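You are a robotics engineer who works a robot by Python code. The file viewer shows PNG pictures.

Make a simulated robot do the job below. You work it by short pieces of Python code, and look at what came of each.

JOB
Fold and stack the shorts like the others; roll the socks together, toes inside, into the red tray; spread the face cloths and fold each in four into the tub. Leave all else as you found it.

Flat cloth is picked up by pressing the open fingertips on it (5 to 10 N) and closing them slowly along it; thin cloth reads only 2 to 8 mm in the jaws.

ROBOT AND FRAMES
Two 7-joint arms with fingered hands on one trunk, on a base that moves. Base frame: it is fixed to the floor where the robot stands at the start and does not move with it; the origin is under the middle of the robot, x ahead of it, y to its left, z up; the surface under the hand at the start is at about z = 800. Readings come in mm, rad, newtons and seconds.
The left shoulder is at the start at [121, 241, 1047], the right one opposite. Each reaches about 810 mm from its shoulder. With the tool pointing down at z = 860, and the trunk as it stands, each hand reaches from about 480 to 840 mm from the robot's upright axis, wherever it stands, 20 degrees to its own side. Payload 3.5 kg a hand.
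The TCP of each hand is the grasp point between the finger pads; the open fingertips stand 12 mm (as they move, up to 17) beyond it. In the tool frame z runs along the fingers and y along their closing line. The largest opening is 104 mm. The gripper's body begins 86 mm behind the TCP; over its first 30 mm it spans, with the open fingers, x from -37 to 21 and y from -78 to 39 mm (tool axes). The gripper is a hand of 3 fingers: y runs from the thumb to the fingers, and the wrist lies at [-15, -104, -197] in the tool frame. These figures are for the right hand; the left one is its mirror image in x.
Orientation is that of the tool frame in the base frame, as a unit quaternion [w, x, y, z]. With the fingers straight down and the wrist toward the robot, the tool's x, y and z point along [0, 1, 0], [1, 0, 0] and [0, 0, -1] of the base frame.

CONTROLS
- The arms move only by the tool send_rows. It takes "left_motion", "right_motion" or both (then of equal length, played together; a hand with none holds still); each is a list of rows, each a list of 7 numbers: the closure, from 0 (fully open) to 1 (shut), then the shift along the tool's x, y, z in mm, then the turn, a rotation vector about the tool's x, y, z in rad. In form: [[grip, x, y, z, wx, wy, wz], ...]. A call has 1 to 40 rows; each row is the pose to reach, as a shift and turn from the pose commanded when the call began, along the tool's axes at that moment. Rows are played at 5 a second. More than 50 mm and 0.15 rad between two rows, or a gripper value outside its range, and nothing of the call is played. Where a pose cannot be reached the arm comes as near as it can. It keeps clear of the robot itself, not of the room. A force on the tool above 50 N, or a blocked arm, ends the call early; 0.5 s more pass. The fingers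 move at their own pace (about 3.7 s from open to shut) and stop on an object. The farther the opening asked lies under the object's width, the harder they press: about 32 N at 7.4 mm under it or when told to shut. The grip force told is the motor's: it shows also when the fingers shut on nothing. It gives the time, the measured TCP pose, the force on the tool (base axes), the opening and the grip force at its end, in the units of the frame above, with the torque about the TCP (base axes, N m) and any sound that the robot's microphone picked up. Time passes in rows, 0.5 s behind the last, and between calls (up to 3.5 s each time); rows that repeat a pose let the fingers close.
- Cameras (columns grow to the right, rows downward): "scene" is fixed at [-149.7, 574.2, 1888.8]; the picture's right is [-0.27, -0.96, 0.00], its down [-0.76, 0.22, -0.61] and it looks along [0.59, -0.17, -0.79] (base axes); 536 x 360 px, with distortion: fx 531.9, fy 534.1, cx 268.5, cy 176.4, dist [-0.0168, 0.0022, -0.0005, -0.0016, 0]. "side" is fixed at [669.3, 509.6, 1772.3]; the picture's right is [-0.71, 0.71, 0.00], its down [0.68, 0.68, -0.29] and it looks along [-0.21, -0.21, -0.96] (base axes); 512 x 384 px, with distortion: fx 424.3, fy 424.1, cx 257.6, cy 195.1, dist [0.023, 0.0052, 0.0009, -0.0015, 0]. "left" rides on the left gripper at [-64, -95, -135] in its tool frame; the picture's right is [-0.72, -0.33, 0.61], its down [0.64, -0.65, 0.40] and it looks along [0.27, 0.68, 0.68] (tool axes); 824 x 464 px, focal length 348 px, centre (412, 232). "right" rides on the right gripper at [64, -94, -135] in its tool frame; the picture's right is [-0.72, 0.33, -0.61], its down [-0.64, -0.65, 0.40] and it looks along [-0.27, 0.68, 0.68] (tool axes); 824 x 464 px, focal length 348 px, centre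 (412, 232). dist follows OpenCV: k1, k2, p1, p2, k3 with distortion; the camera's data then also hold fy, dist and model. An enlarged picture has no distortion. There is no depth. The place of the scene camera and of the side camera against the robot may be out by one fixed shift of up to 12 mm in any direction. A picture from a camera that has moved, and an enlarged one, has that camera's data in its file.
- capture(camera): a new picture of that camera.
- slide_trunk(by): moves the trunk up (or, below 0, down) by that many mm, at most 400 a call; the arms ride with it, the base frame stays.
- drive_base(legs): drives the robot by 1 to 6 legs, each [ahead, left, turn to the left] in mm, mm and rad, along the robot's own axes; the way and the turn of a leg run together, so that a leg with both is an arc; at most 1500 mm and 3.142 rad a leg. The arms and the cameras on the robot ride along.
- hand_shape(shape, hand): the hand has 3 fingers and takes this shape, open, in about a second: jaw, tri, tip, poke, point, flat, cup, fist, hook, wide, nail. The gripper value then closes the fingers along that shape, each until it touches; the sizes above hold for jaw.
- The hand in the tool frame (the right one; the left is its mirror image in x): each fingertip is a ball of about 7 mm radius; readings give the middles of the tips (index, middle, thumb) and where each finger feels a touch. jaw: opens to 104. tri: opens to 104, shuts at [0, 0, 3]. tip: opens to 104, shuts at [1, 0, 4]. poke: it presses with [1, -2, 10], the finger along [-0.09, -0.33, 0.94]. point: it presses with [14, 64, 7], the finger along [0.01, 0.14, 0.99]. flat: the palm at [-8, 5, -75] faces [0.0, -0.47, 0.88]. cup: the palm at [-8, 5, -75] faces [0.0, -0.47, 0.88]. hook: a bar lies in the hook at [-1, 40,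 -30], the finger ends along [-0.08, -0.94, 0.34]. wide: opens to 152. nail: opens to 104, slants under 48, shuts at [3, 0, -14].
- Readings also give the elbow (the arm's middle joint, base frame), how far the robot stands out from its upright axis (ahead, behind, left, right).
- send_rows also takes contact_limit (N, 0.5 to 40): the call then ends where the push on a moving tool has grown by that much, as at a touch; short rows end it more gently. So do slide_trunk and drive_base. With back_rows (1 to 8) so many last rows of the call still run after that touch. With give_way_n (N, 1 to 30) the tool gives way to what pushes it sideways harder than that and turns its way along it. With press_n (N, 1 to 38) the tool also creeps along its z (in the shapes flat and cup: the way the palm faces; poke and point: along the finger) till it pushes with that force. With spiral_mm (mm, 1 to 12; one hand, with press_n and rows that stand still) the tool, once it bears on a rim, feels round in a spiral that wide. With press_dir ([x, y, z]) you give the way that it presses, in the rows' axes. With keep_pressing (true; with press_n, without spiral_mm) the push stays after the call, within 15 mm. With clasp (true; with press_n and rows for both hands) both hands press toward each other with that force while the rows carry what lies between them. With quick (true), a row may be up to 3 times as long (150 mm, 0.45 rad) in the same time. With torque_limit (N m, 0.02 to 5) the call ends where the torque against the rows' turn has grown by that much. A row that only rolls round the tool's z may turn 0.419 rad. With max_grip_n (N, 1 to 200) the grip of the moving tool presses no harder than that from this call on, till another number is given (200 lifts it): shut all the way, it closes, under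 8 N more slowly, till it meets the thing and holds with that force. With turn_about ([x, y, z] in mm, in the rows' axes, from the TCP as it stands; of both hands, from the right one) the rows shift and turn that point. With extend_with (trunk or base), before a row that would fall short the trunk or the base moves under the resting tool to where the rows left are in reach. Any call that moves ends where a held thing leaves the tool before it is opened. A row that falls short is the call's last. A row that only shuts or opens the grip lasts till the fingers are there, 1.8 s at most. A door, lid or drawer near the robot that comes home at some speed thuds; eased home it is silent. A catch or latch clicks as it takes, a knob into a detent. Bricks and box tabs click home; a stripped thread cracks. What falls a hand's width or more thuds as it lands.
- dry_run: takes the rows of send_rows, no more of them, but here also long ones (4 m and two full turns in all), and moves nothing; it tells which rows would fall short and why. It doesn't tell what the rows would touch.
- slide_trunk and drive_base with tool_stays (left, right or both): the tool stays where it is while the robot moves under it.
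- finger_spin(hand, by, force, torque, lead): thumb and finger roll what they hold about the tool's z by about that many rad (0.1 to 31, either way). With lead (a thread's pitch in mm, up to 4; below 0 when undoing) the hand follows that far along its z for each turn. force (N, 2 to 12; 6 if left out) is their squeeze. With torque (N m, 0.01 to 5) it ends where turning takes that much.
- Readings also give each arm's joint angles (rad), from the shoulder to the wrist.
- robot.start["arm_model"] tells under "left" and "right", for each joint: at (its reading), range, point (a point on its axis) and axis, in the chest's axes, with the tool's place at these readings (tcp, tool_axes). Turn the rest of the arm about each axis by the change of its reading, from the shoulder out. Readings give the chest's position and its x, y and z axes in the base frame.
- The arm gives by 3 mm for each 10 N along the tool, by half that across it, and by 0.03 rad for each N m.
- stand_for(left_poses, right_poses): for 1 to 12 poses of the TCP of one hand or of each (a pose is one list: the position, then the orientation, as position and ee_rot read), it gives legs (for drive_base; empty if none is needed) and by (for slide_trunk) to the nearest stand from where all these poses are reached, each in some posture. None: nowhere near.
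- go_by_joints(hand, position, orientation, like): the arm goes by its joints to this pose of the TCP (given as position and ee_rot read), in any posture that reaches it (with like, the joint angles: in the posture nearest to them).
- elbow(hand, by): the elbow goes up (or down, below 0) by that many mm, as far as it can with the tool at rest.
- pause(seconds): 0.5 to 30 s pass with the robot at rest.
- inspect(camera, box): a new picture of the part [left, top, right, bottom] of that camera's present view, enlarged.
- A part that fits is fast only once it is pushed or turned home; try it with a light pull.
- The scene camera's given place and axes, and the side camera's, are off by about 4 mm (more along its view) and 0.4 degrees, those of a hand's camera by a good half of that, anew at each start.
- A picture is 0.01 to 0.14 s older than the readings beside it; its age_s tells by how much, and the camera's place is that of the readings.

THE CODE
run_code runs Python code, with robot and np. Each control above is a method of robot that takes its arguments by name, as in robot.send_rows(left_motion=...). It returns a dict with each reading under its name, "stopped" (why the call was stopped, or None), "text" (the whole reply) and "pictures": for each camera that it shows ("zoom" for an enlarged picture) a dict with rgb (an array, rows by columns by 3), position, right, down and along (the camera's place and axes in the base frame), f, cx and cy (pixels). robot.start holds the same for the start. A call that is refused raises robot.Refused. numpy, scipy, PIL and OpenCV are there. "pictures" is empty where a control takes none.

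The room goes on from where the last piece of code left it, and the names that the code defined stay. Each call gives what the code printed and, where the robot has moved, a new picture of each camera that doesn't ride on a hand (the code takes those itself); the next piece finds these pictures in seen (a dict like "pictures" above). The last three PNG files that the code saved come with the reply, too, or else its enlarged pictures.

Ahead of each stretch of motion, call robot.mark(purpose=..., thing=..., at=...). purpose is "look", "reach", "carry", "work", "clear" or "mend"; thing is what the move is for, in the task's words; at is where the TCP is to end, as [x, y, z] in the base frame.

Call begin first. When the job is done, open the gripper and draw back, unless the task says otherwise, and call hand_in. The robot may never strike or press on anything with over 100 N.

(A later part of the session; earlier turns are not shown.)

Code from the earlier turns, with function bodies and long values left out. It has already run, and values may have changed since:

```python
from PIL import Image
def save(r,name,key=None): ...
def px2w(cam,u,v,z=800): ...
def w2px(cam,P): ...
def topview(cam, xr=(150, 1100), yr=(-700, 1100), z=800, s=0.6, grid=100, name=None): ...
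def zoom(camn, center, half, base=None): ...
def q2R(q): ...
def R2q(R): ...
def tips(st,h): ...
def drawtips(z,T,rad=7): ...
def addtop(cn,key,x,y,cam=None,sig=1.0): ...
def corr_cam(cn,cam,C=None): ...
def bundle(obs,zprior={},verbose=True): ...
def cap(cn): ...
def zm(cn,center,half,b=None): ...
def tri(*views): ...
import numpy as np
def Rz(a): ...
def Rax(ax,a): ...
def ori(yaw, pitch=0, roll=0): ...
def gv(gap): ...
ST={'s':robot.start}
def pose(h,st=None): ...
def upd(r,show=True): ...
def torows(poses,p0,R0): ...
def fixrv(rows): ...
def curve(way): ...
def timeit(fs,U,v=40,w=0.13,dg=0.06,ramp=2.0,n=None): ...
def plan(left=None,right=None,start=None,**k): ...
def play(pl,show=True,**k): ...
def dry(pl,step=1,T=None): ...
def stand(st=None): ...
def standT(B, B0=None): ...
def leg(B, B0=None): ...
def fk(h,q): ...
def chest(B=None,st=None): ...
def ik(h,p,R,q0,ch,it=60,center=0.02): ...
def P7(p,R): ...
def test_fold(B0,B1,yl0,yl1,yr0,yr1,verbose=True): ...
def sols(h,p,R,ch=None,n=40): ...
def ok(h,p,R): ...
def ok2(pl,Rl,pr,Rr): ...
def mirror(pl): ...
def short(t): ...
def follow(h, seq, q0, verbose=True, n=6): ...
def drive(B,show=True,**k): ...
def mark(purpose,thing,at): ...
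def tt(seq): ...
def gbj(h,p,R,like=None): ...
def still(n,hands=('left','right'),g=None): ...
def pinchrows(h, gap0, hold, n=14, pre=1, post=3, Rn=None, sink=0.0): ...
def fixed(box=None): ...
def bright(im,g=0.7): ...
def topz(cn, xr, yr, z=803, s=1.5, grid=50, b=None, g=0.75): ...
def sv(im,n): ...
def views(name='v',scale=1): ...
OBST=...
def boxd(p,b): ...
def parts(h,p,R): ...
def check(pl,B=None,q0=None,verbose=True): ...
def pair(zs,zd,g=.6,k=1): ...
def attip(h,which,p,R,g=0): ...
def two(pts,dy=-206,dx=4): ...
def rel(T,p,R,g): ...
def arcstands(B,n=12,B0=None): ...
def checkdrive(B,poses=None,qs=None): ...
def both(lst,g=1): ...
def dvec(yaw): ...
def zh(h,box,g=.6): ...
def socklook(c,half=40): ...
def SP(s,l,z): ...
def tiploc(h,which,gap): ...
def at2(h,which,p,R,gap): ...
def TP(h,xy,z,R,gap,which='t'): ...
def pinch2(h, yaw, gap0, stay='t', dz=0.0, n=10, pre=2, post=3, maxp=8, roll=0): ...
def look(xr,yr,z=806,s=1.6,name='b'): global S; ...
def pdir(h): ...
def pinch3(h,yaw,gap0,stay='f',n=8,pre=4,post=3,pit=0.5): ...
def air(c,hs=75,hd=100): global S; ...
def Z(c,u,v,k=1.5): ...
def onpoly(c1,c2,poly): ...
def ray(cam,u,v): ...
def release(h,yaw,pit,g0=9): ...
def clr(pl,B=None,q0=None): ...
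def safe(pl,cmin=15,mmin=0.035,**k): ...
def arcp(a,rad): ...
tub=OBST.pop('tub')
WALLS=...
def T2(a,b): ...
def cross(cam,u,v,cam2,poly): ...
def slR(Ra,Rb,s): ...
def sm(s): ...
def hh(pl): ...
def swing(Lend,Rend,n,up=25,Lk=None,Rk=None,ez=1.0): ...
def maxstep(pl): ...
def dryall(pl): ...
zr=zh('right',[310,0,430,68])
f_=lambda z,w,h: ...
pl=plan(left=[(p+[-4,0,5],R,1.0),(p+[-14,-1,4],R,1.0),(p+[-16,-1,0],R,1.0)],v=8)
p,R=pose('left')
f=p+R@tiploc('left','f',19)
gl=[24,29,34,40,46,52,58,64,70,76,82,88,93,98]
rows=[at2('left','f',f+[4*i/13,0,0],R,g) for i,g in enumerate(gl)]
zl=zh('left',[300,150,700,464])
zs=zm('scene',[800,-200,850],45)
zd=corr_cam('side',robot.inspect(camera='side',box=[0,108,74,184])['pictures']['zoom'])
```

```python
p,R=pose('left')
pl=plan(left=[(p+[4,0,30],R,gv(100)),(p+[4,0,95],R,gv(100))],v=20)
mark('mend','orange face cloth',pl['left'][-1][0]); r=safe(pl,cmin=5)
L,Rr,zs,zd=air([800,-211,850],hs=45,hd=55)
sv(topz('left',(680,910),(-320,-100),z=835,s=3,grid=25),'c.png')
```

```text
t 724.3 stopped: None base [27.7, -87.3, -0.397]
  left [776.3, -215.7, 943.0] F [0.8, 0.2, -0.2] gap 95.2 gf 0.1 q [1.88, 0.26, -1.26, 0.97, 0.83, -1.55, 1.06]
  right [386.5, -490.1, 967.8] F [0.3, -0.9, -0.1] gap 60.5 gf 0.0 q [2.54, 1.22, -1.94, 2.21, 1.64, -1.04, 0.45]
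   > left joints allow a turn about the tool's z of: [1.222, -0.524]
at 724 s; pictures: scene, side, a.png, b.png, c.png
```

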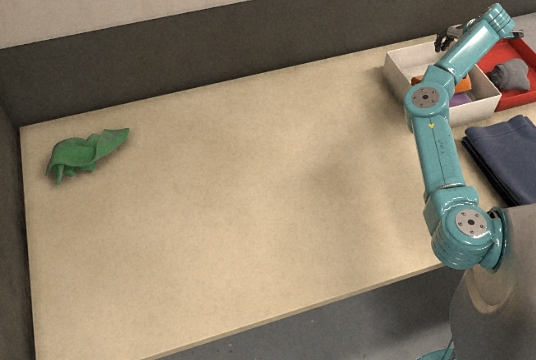

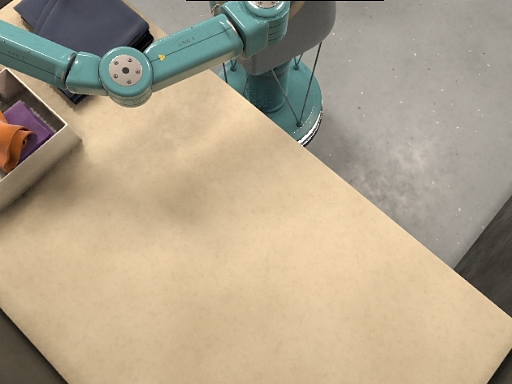

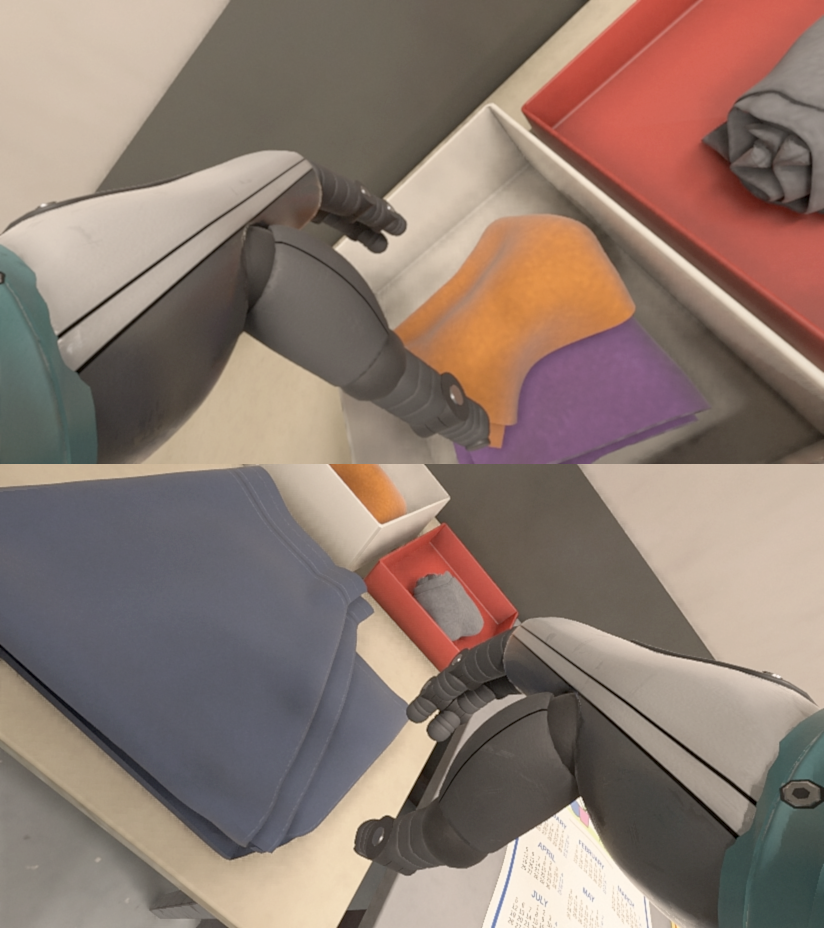

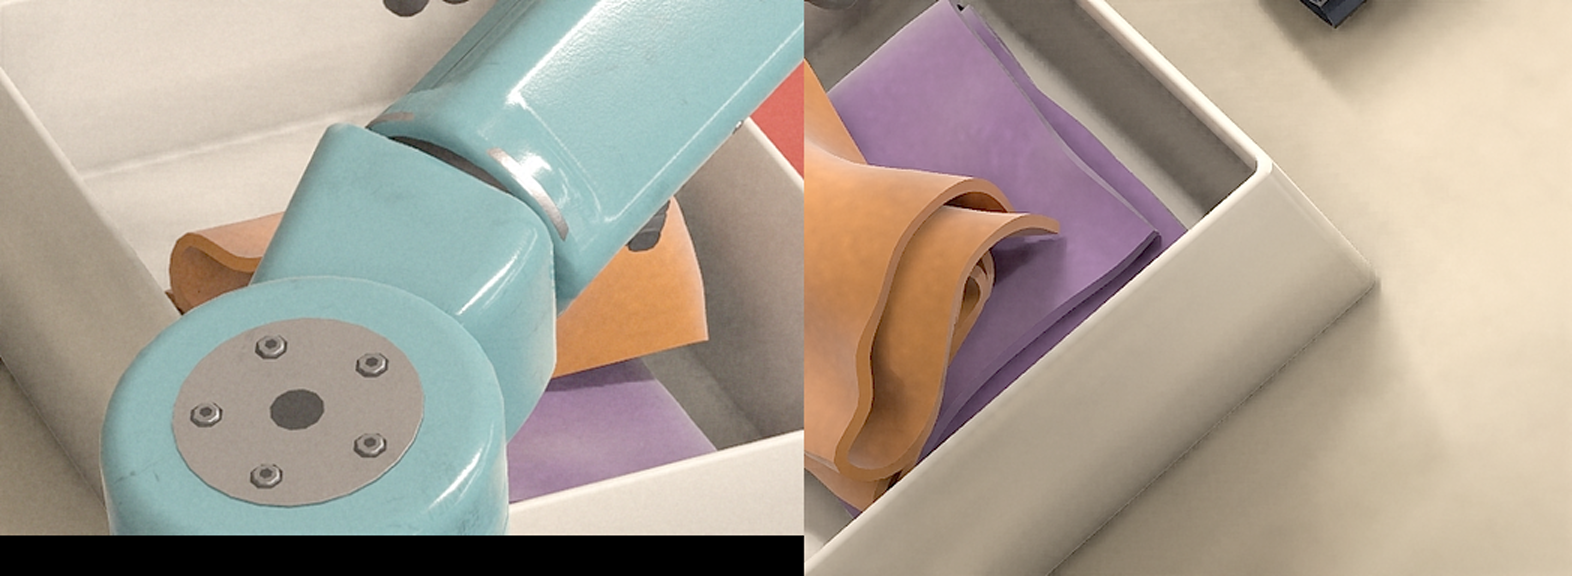

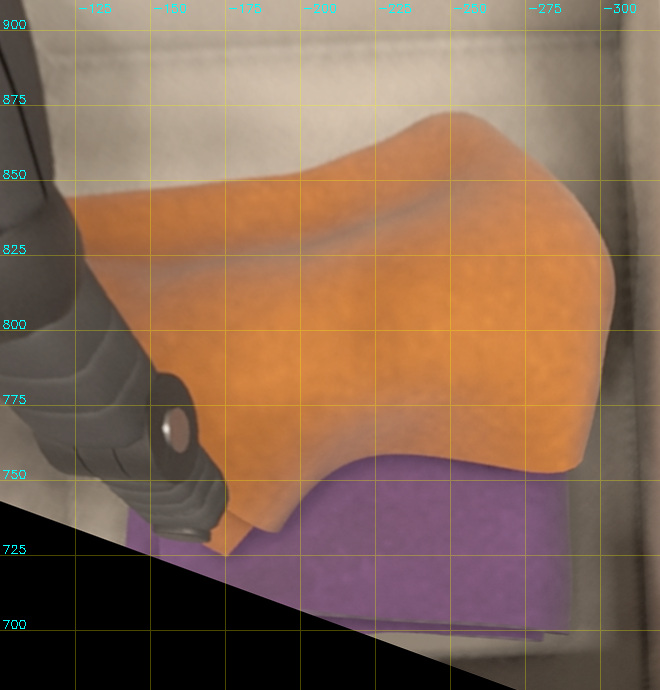

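```python
c=cap('side'); c['rgb']=bright(c['rgb'],.8)
sv(topview(c,xr=(-900,400),yr=(-500,1000),z=0,s=0.6,grid=100),'a.png')
print('apex?',px2w(L,560,260,870),px2w(L,500,300,870), tri(Z(zd,1060,226),(L,502,447)), tri(Z(zs,706,341),(L,636,312)))
```

```text
apex? [ 790.68156925 -277.68650662  870.        ] [ 791.23343427 -232.37824959  870.        ] (array([ 724.4, -178.1,  838.5]), [0.5, 0.5]) (array([ 749.9, -292.4,  845. ]), [0.8, 0.8])
at 724 s; pictures: a.png
```

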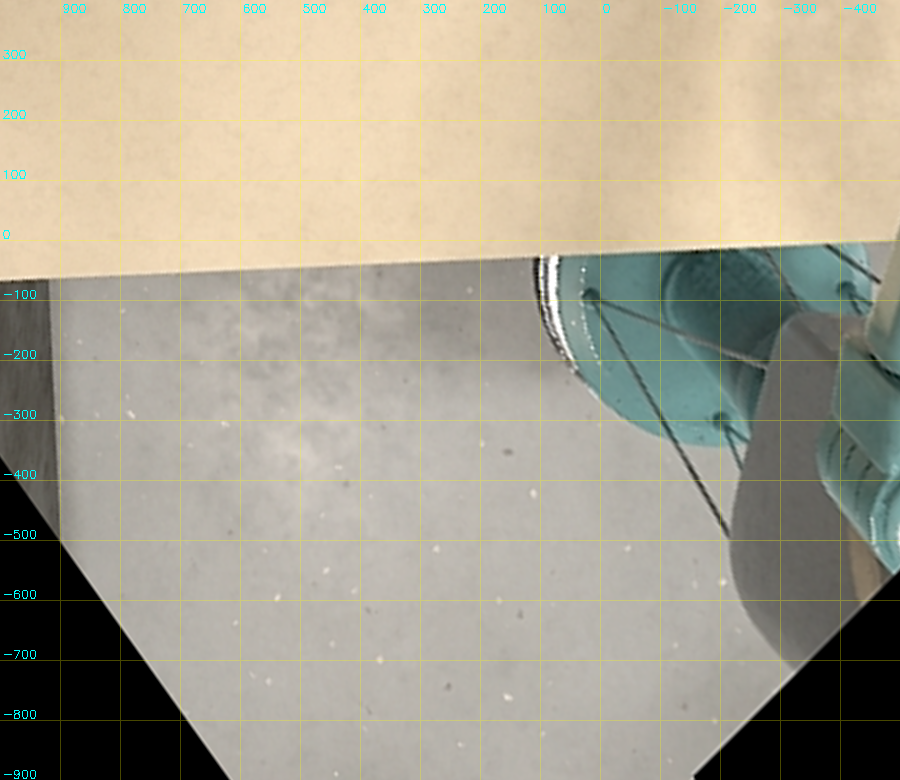

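```python
zd=corr_cam('side',robot.inspect(camera='side',box=[0,122,56,176])['pictures']['zoom'])
zl=zh('left',[380,200,700,464])
sv(np.hstack([np.array(Image.fromarray(bright(zd['rgb'],.55)).resize((1000,750)))[:,:700],f_(zl,1330,750)[:,100:1200]]),'b.png')
for z in (830,845,860,875): print(z,[px2w(zd,u*.512,v*.512,z).round(0) for u,v in[(330,200),(140,620),(370,330)]])
```

```text
830 [array([ 759., -205.,  830.]), array([ 828., -164.,  830.]), array([ 769., -180.,  830.])]
845 [array([ 758., -194.,  845.]), array([ 825., -153.,  845.]), array([ 767., -169.,  845.])]
860 [array([ 756., -183.,  860.]), array([ 823., -143.,  860.]), array([ 765., -159.,  860.])]
875 [array([ 754., -171.,  875.]), array([ 820., -132.,  875.]), array([ 764., -148.,  875.])]
at 724 s; pictures: b.png
```

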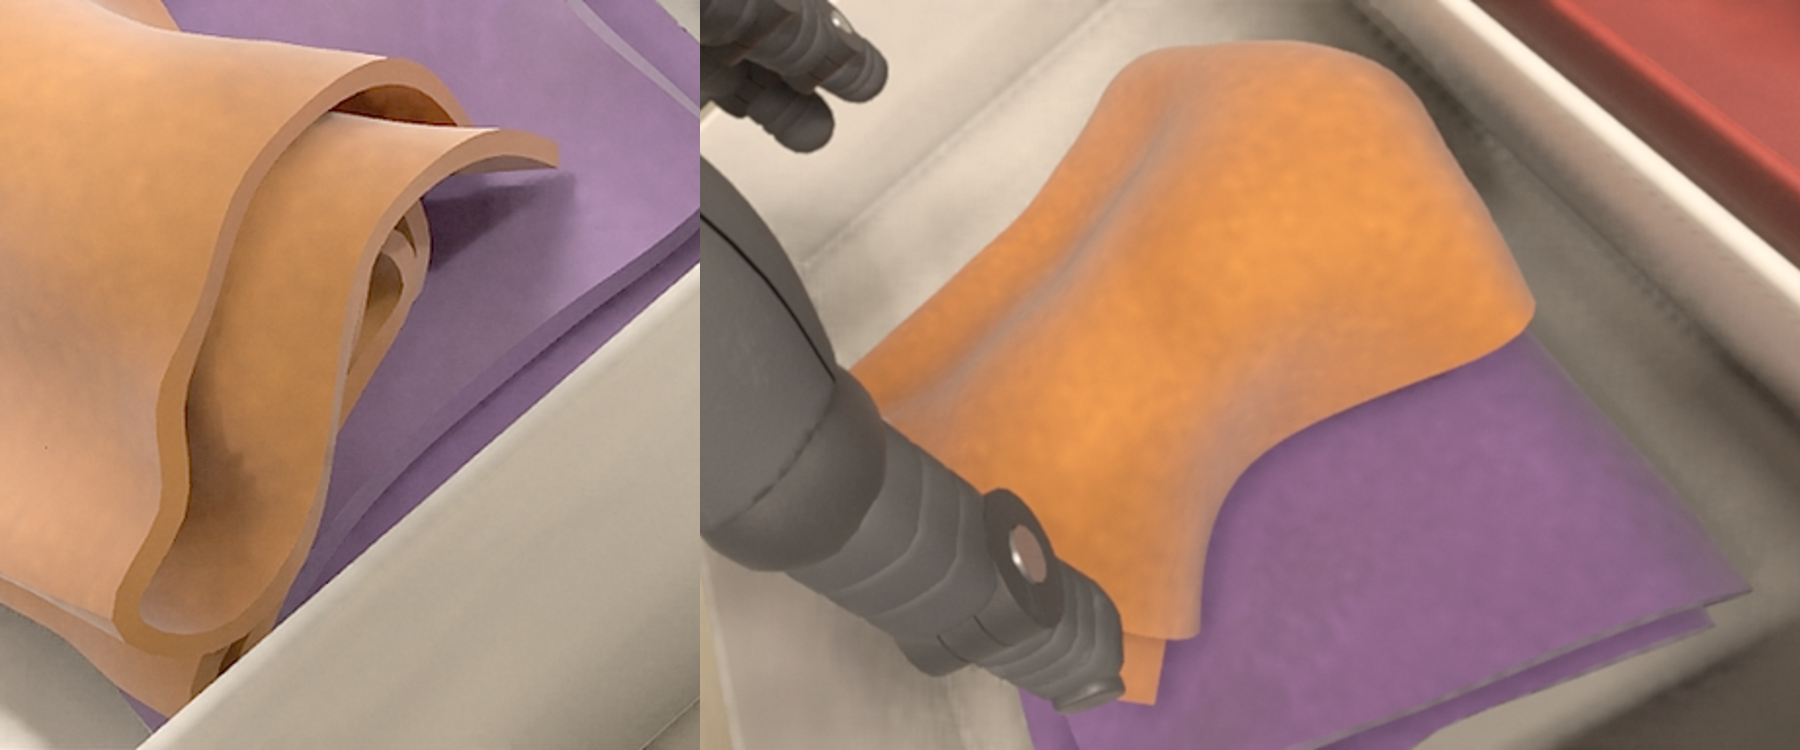

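```python
Rt=ori(2.8,0)
pl=plan(left=[(np.array([799,-216,890.]),Rt,gv(92)),(np.array([799,-217,844.]),Rt,gv(90))],v=18)
pl['left']+=[(np.array([799-5*i/11,-217,844.]),Rt,gv(g)) for i,g in enumerate(np.linspace(82,0,12))]+[(np.array([794,-217,844.]),Rt,1.0)]*2
mark('mend','orange face cloth: take it out again',[794,-217,844]); r=safe(pl,cmin=5,max_grip_n=15)
p,R=pose('left')
pl=plan(left=[(p+[0,0,25],R,1.0),(p+[-5,3,90],R,1.0)],v=16); r=safe(pl,cmin=5)
L,Rr,zs,zd=air([800,-211,880],hs=55,hd=65)
```

```text
t 730.1 stopped: None base [27.7, -87.3, -0.397]
  left [794.5, -216.7, 843.7] F [1.9, 0.2, 0.7] gap 26.5 gf 14.5 q [1.72, 0.25, -1.32, 0.9, 0.76, -1.35, 1.11]
  right [386.5, -490.1, 967.8] F [0.6, -0.4, 0.0] gap 60.5 gf 0.0 q [2.54, 1.22, -1.95, 2.21, 1.64, -1.04, 0.45]
   > left joints allow a turn about the tool's z of: [1.222, -0.349]
t 732.1 stopped: None base [27.7, -87.3, -0.397]
  left [789.0, -214.7, 933.7] F [0.8, 0.6, -1.5] gap 26.2 gf 15.0 q [1.88, 0.25, -1.29, 0.9, 0.85, -1.48, 1.04]
  right [386.5, -490.0, 967.8] F [0.5, -0.5, 0.0] gap 60.5 gf 0.0 q [2.54, 1.22, -1.95, 2.21, 1.64, -1.04, 0.45]
   > left joints allow a turn about the tool's z of: [1.222, -0.349]
at 732 s; pictures: scene, side, a.png, b.png
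```

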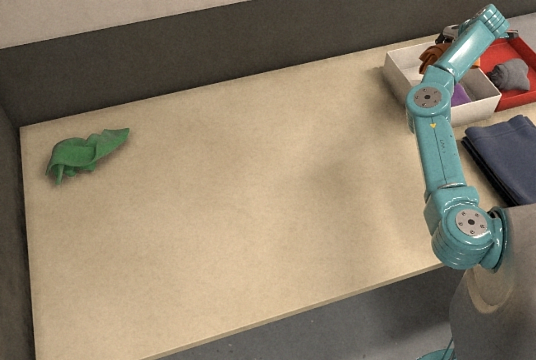

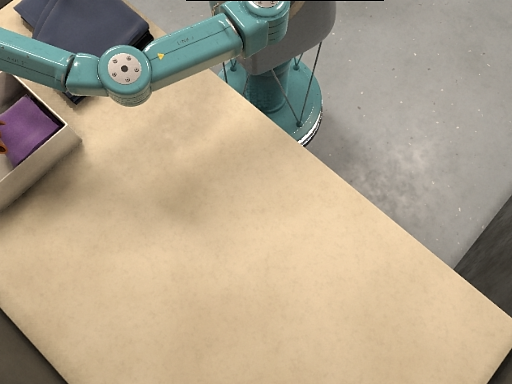

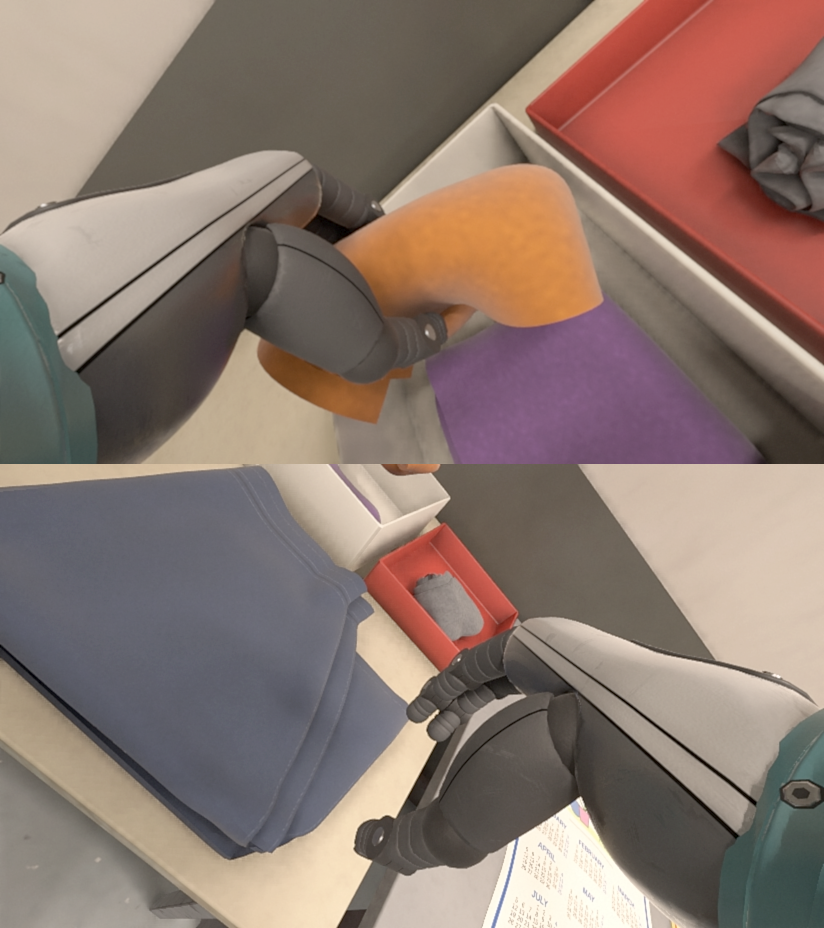

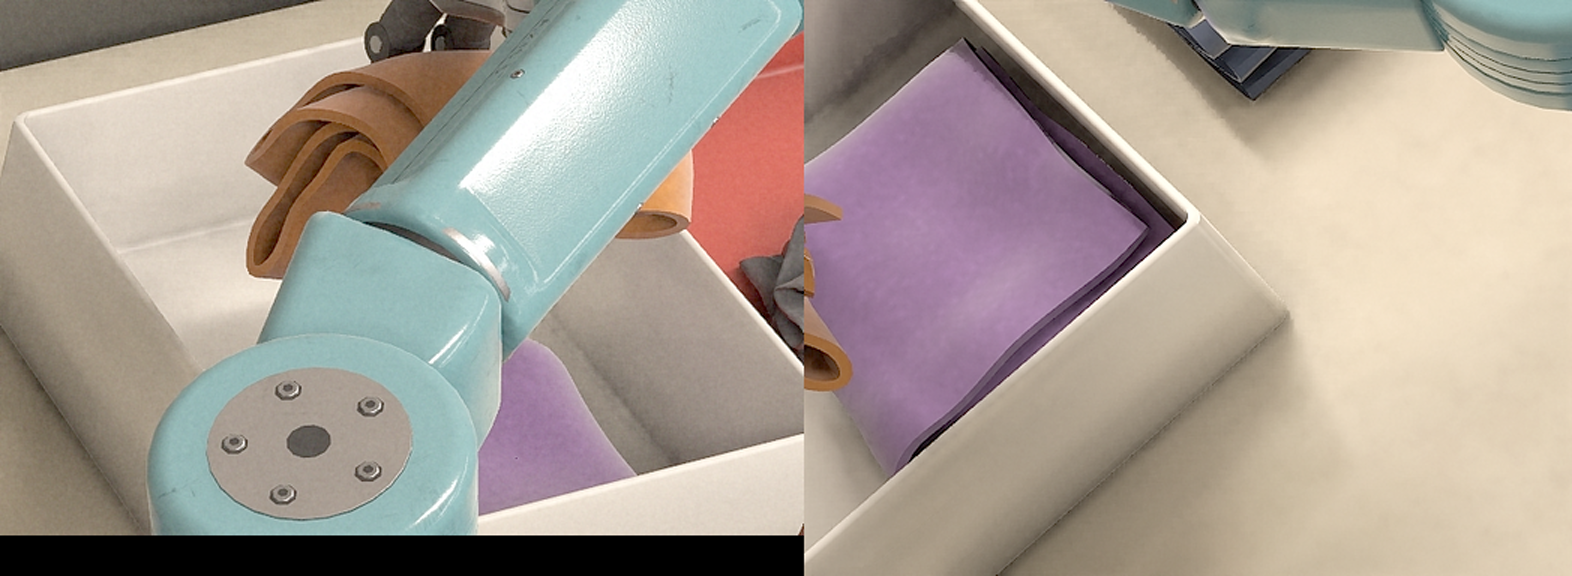

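```python
p,R=pose('left')
pl=plan(left=[(p+[-20,8,50],R,1.0)],v=20); r=safe(pl,cmin=5,show=False)
for k in WALLS: OBST.pop(k)
OBST['tub']=tub
B2=(-265,150,0); checkdrive(B2)
mark('mend','orange face cloth: back to the table',[400,290,825]); r=drive(B2)
L,Rr,zs,zd=air(pose('left')[0]-[0,0,20],hs=50,hd=65)
```

```text
drive clearance (72, 'left', 'tcp', 'tub') base x max (edge-corrected) 4
t 736.3 stopped: None base [-276.2, 147.4, -0.003]
  left [458.1, 326.7, 984.0] F [0.7, 1.0, -0.5] gap 25.1 gf 15.0 q [1.94, 0.29, -1.25, 1.0, 0.87, -1.61, 1.04]
  right [212.6, -81.6, 968.0] F [0.5, -0.4, -0.2] gap 60.5 gf 0.2 q [2.54, 1.22, -1.95, 2.21, 1.64, -1.04, 0.45]
at 736 s; pictures: scene, side, a.png, b.png
```

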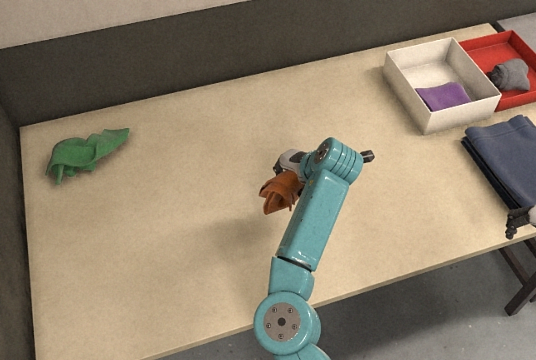

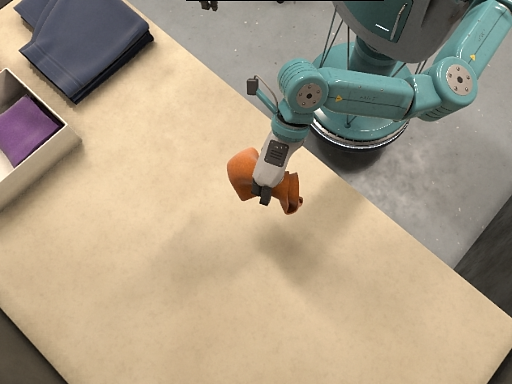

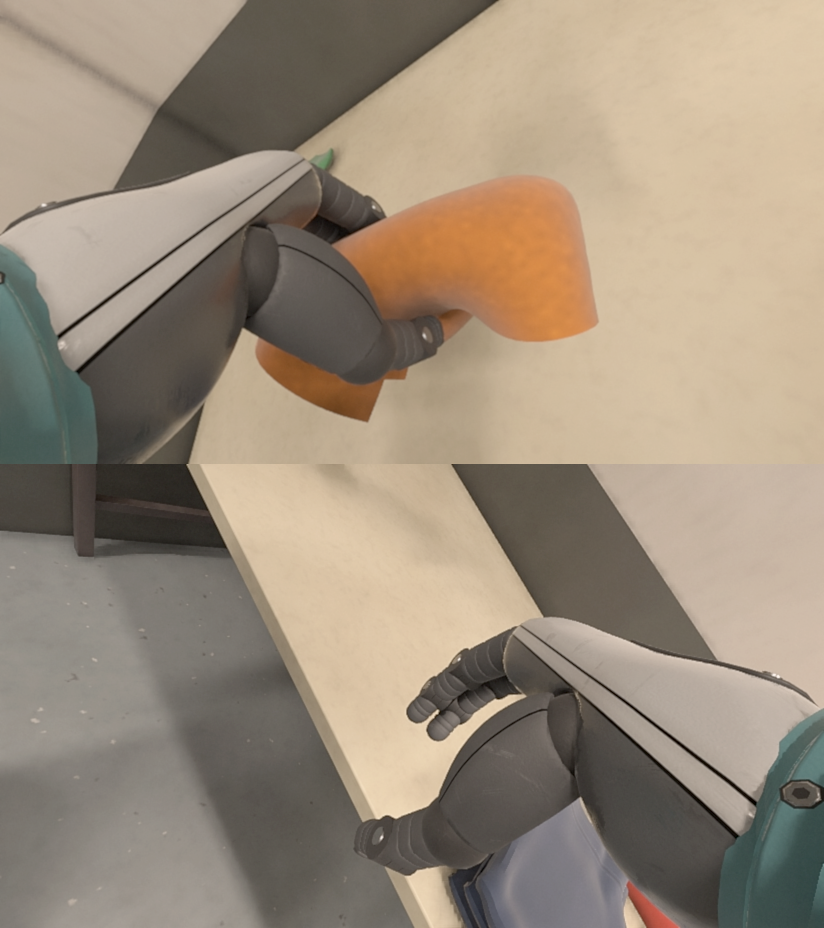

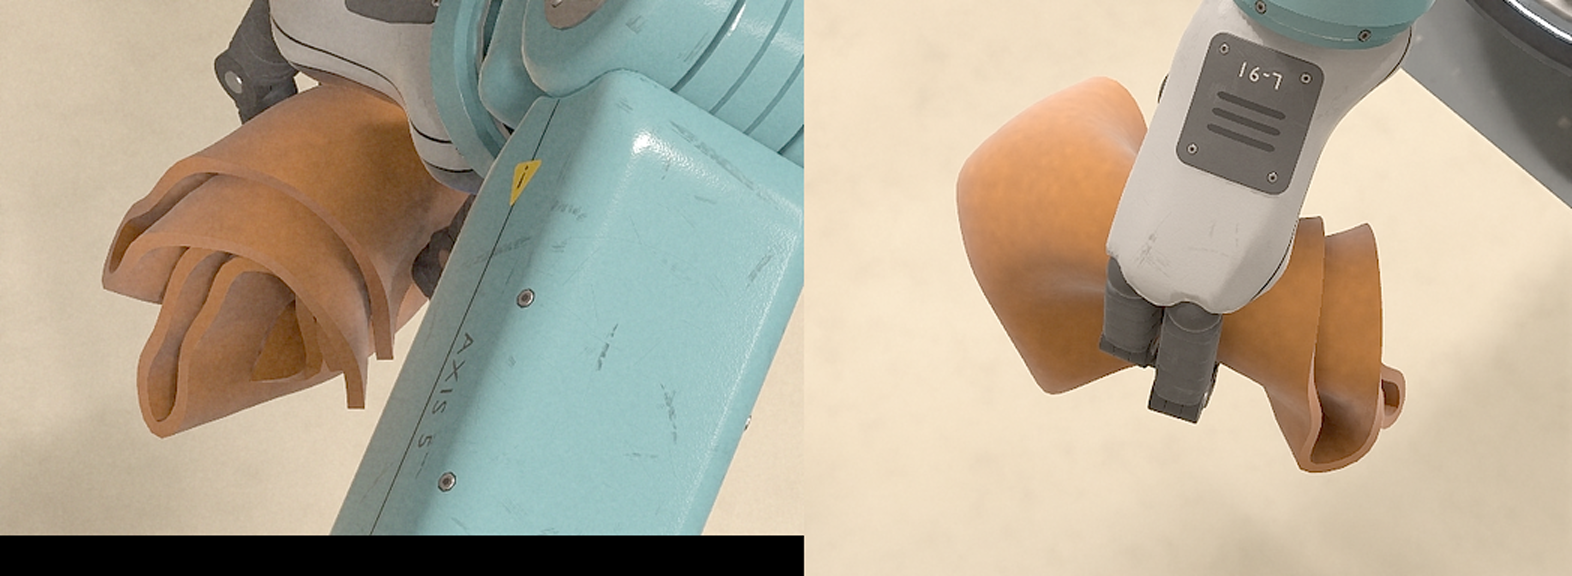

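```python
p,R=pose('left')
for nm,a,b in [('far L12',(160,435),(1388,427)),('far L34',(105,285),(1310,470)),('L3 corner',(356,407),(1368,225)),('L4 corner',(385,357),(1320,218))]:
    w=tri(Z(zs,*a),Z(zd,*b)); d=w[0]-p; print(nm,w[1],'ahead,left,up',np.round([d@dvec(25),d@dvec(115),d[2]]))
for y_ in (55,65,75):
  for a in [(255,378),(305,372),(322,372),(240,265),(205,250)]:
    c=zs; dd=ray(c,*Z(zs,*a)[1:])[0]; t=(y_-(c['position']-p)@dvec(115))/(dd@dvec(115)); d=c['position']+t*dd-p; print(y_,a,np.round([d@dvec(25),d[2]]),end=' | ')
  print()
```

```text
far L12 [2.0, 2.0] ahead,left,up [ 15.  77. -40.]
far L34 [3.2, 3.2] ahead,left,up [ 47.  62. -18.]
L3 corner [0.7, 0.7] ahead,left,up [-34.  51.   5.]
L4 corner [1.4, 1.4] ahead,left,up [-30.  36.   8.]
55 (255, 378) [ -0. -16.] | 55 (305, 372) [-19.   7.] | 55 (322, 372) [-25.  14.] | 55 (240, 265) [ 7. 27.] | 55 (205, 250) [20. 19.] | 
65 (255, 378) [-11.   5.] | 65 (305, 372) [-29.  28.] | 65 (322, 372) [-35.  35.] | 65 (240, 265) [-4. 47.] | 65 (205, 250) [ 9. 40.] | 
75 (255, 378) [-21.  27.] | 75 (305, 372) [-39.  49.] | 75 (322, 372) [-45.  56.] | 75 (240, 265) [-15.  68.] | 75 (205, 250) [-2. 61.] |
at 736 s; pictures: none, as the robot has not moved
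```

```python
Rt=ori(3,0)
way=[(np.array(p_,float),ori(y_,pt),1.0) for p_,y_,pt in[((472,300,900),10,6),((470,292,848),3,8),((448,291,838),3,5),((415,290,830),3,0),((410,290,827),3,-2)]]
pl=plan(left=way,v=18); p,R,_=pl['left'][-1]; f=p+R@tiploc('left','f',25)
pl['left']+=[at2('left','f',f+[0,0,-0.4*i],ori(3,-2+0.4*i),g) for i,g in enumerate([32,39,46,53,60,67,74,81,88,95])]
check(pl); mark('mend','orange face cloth: set it on the table',pl['left'][-1][0]); r=safe(pl); print(tips(ST['s'],'left').round(1))
L,Rr,zs,zd=air([400,290,820],hs=48,hd=60)
```

```text
left clearance (78, 'palm', 'table', 23) joint margin (np.float64(0.41), 6, 0) ikerr 0 q_end [ 1.6   0.57 -1.35  1.67  0.76 -1.38  1.15]
t 741.5 stopped: None base [-276.6, 147.6, -0.003]
  left [374.0, 288.3, 822.0] F [0.5, 1.5, 2.1] gap 96.6 gf 0.0 q [1.59, 0.57, -1.34, 1.67, 0.75, -1.39, 1.15]
  right [212.2, -81.5, 967.8] F [0.0, -0.1, -0.2] gap 60.5 gf 0.0 q [2.54, 1.22, -1.95, 2.21, 1.64, -1.04, 0.45]
   > left joints allow a turn about the tool's z of: [1.92, -1.745]
[[436.  285.9 821.5]
 [436.  301.8 821. ]
 [318.8 285.2 817.1]]
at 741 s; pictures: scene, side, a.png, b.png
```

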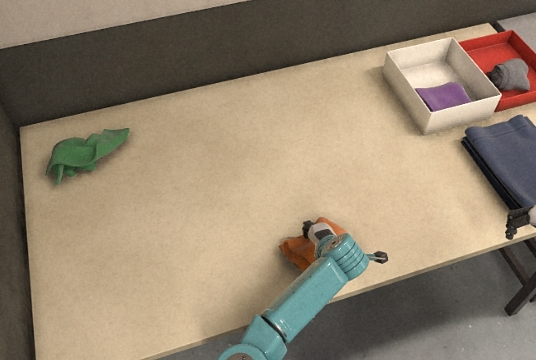

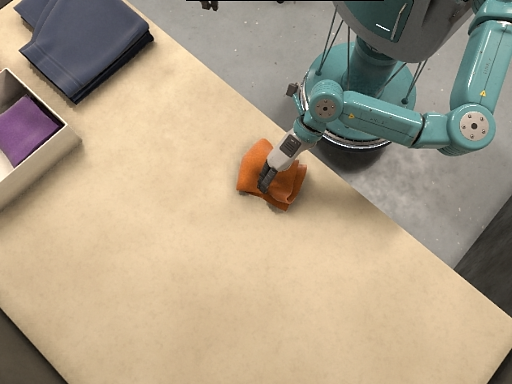

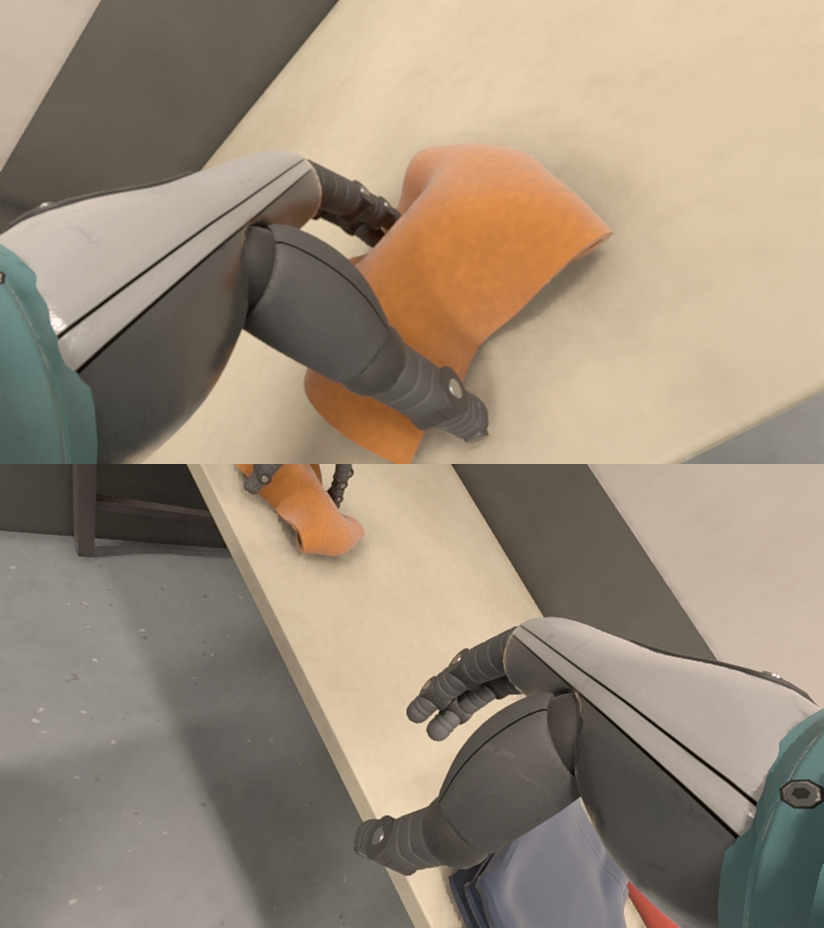

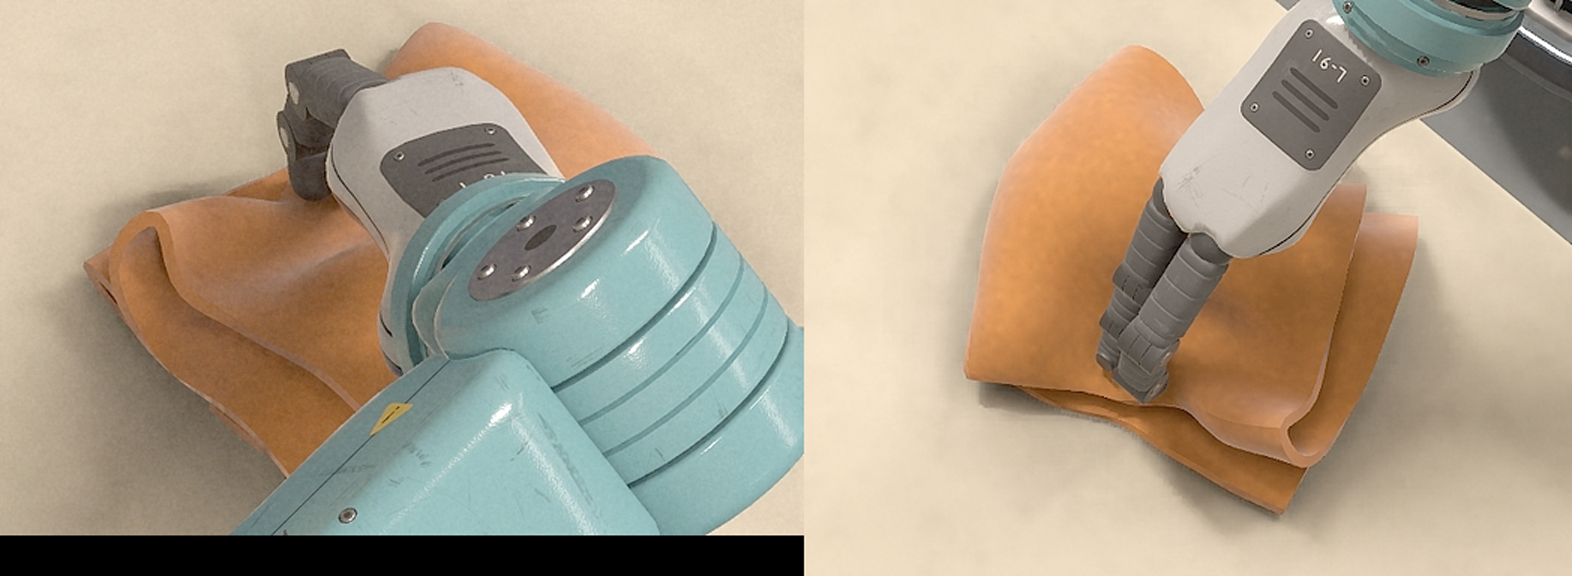

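```python
p,R=pose('left')
pl=plan(left=[(p+[0,2,40],R,gv(96)),(np.array([372,370,900.]),ori(-25,0),gv(80)),(np.array([372,430,895.]),ori(-55,5),gv(70))],v=24)
mark('look','orange face cloth',pl['left'][-1][0]); r=safe(pl)
L,Rr,zs,zd=air([390,290,820],hs=42,hd=55)
look((260,520),(160,420),z=812,s=2.6,name='c')
```

```text
t 745.0 stopped: None base [-276.6, 147.6, -0.003]
  left [373.4, 428.9, 893.8] F [0.0, 1.1, -0.3] gap 72.2 gf 0.2 q [1.58, 0.87, -1.03, 1.3, 1.73, -1.24, -0.62]
  right [212.4, -81.5, 967.8] F [-0.2, -0.1, 0.0] gap 60.5 gf 0.0 q [2.54, 1.22, -1.95, 2.21, 1.64, -1.04, 0.45]
   > left joints allow a turn about the tool's z of: [0.873, -3.142]
at 745 s; pictures: scene, side, a.png, b.png, c.png
```

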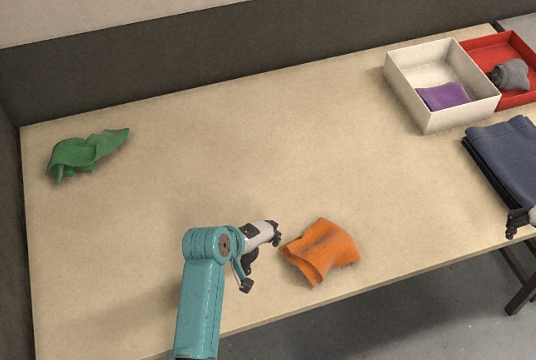

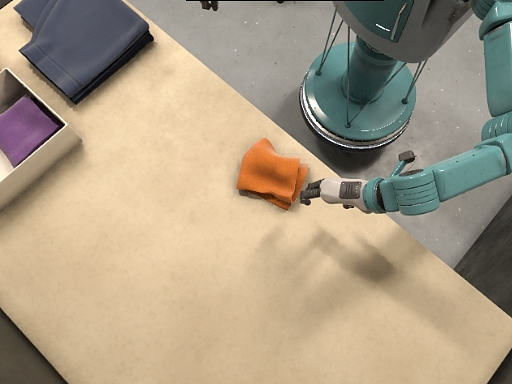

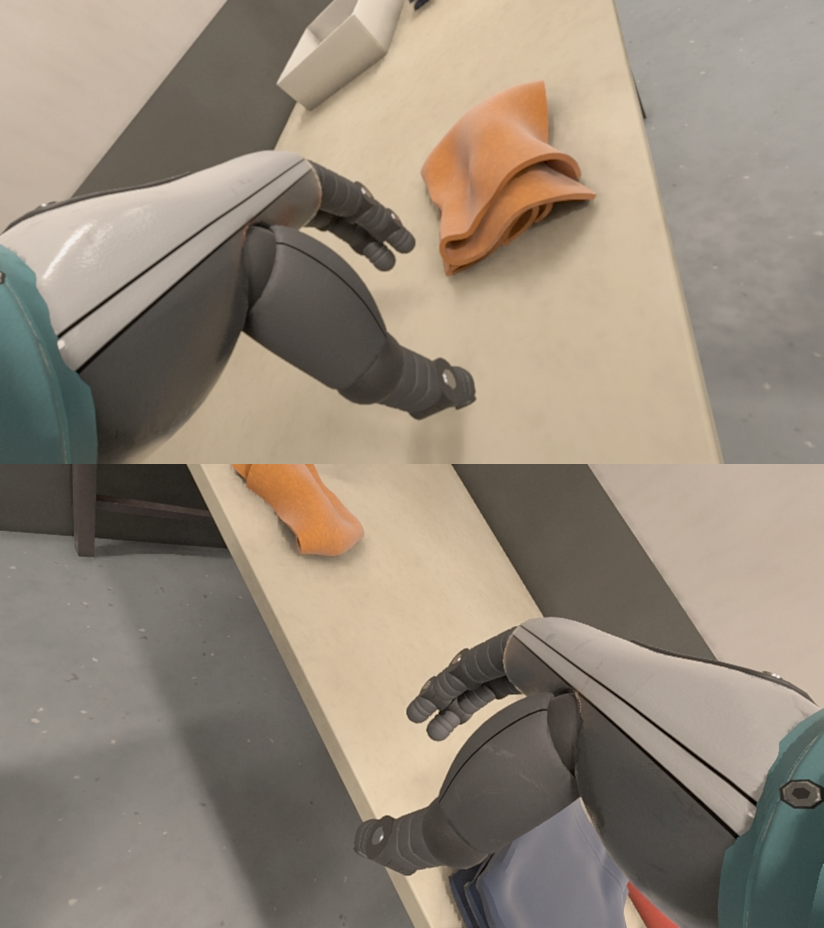

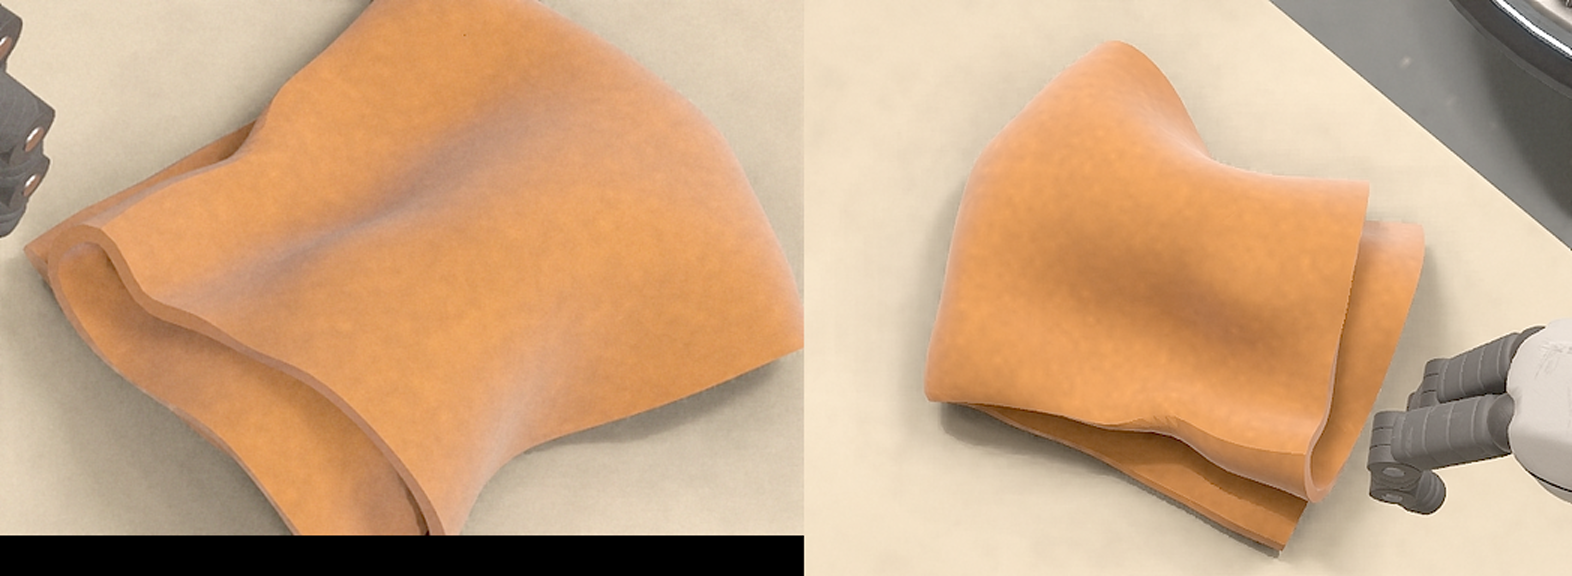

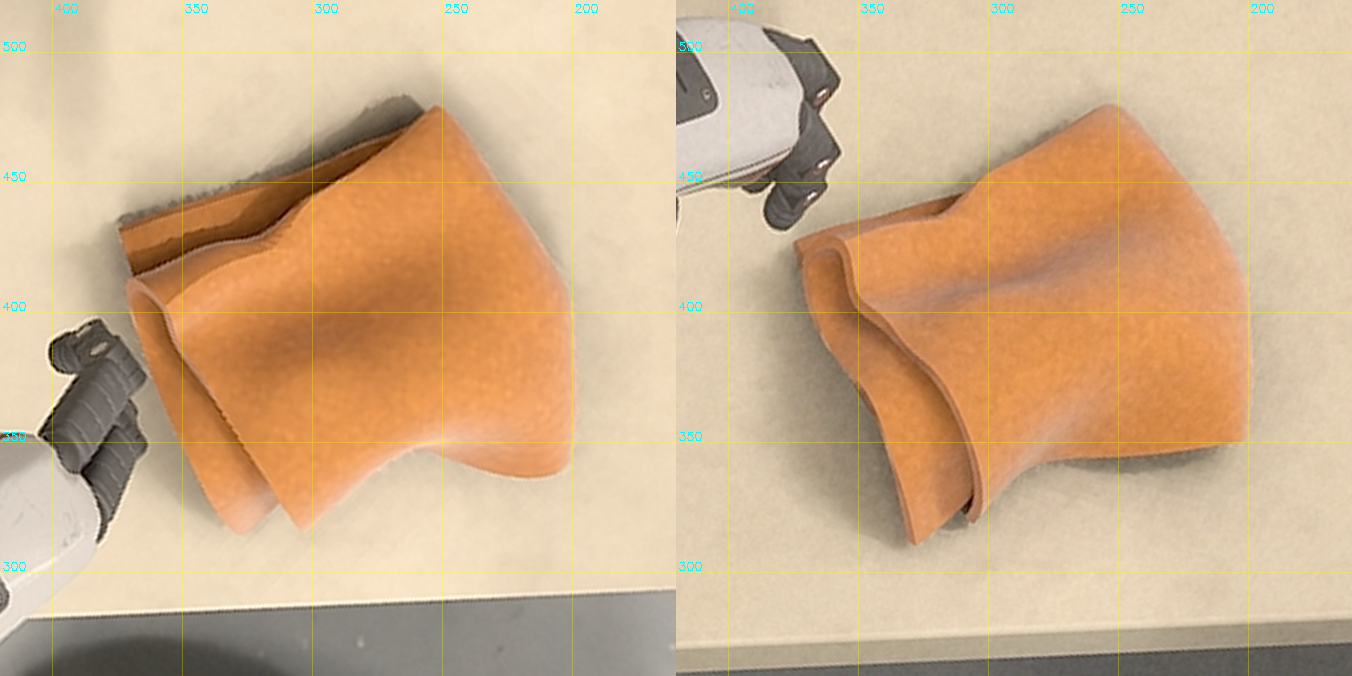

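```python
zl=zh('left',[400,70,620,290]); sv(f_(zl,1400,788),'b.png'); print(zl['rgb'].shape)
print('L4 top',tri((L,540,155),Z(zs,330,385)),'L3 corner',tri((L,596,197),Z(zd,1418,226)),'far L34',tri((L,443,243),Z(zd,1316,495)),'far L12',tri((L,449,275),Z(zd,1281,549)),'fold near',tri((L,543,82),Z(zs,803,348)))
```

```text
(464, 824, 3)
L4 top (array([334. , 330.1, 869.8]), [7.5, 7.5]) L3 corner (array([313.4, 326.5, 807.2]), [0.2, 0.2]) far L34 (array([414.1, 367.5, 838.9]), [6.3, 6.3]) far L12 (array([429.8, 372. , 804.4]), [1.2, 1.2]) fold near (array([344.8, 207. , 823.4]), [0.7, 0.7])
at 745 s; pictures: b.png
```

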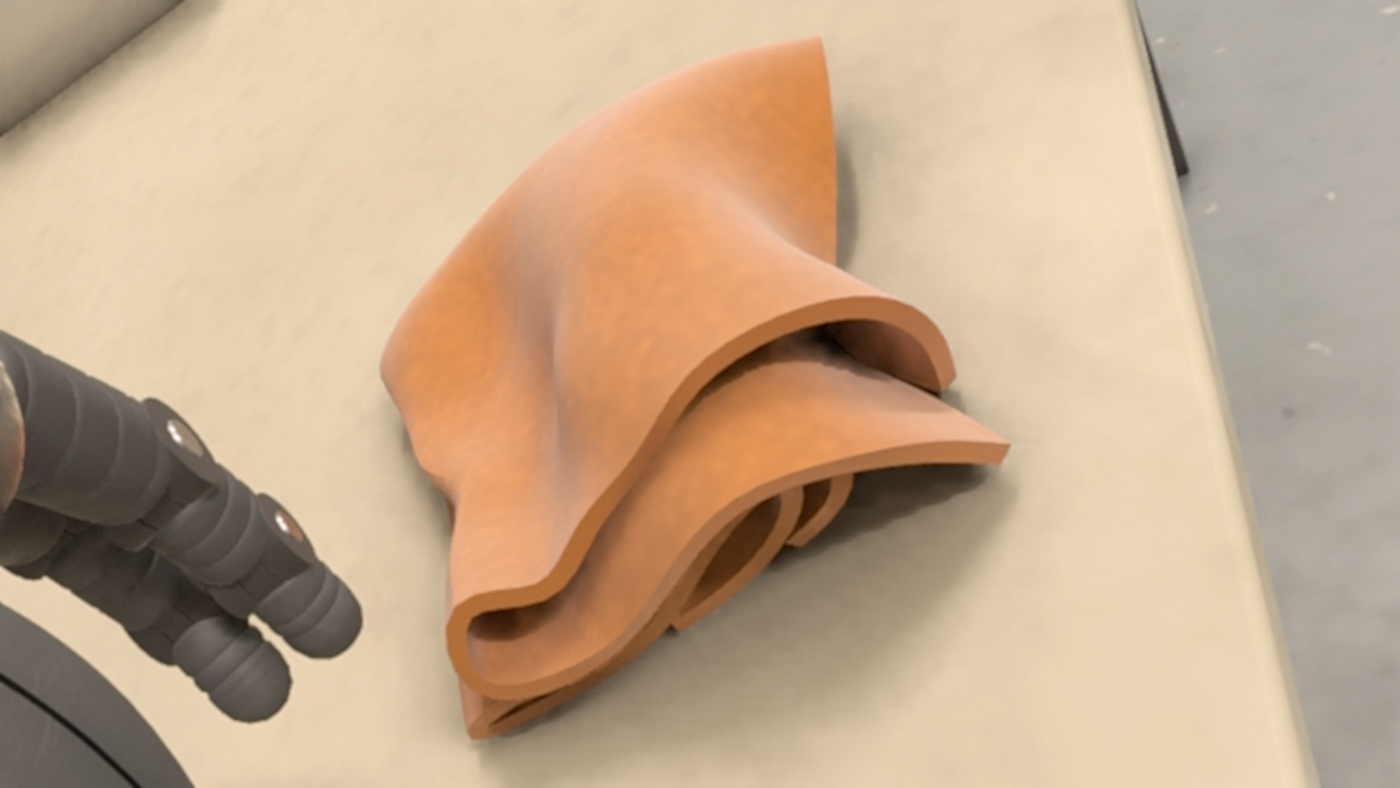

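```python
C0=np.array([421,308.]); Rp=ori(-68,0.5)
pl=plan(left=[(np.array([410,345,885.]),ori(-64,2),gv(66)),(np.array([421,308,862.]),Rp,gv(66)),(np.array([421,308,830.]),Rp,gv(66))],v=20)
mark('mend','orange face cloth: hold its far edge',[421,308,824]); r=safe(pl); print(tips(ST['s'],'left').round(1))
look((260,520),(160,420),z=812,s=2.6,name='c'); L=cap('left'); sv(bright(L['rgb']),'a.png')
```

```text
t 747.5 stopped: None base [-276.6, 147.6, -0.003]
  left [421.1, 308.6, 830.0] F [0.2, 0.6, 2.0] gap 67.2 gf 0.1 q [1.63, 0.42, -1.11, 0.85, 1.66, -1.25, -0.86]
  right [212.2, -81.5, 967.9] F [0.2, -0.1, 0.3] gap 60.5 gf 0.0 q [2.54, 1.22, -1.94, 2.21, 1.64, -1.04, 0.45]
   > left joints allow a turn about the tool's z of: [0.175, -2.618]
[[430.8 268.8 826. ]
 [446.  275.1 826.6]
 [405.3 346.  827.2]]
at 748 s; pictures: scene, side, c.png, a.png
```

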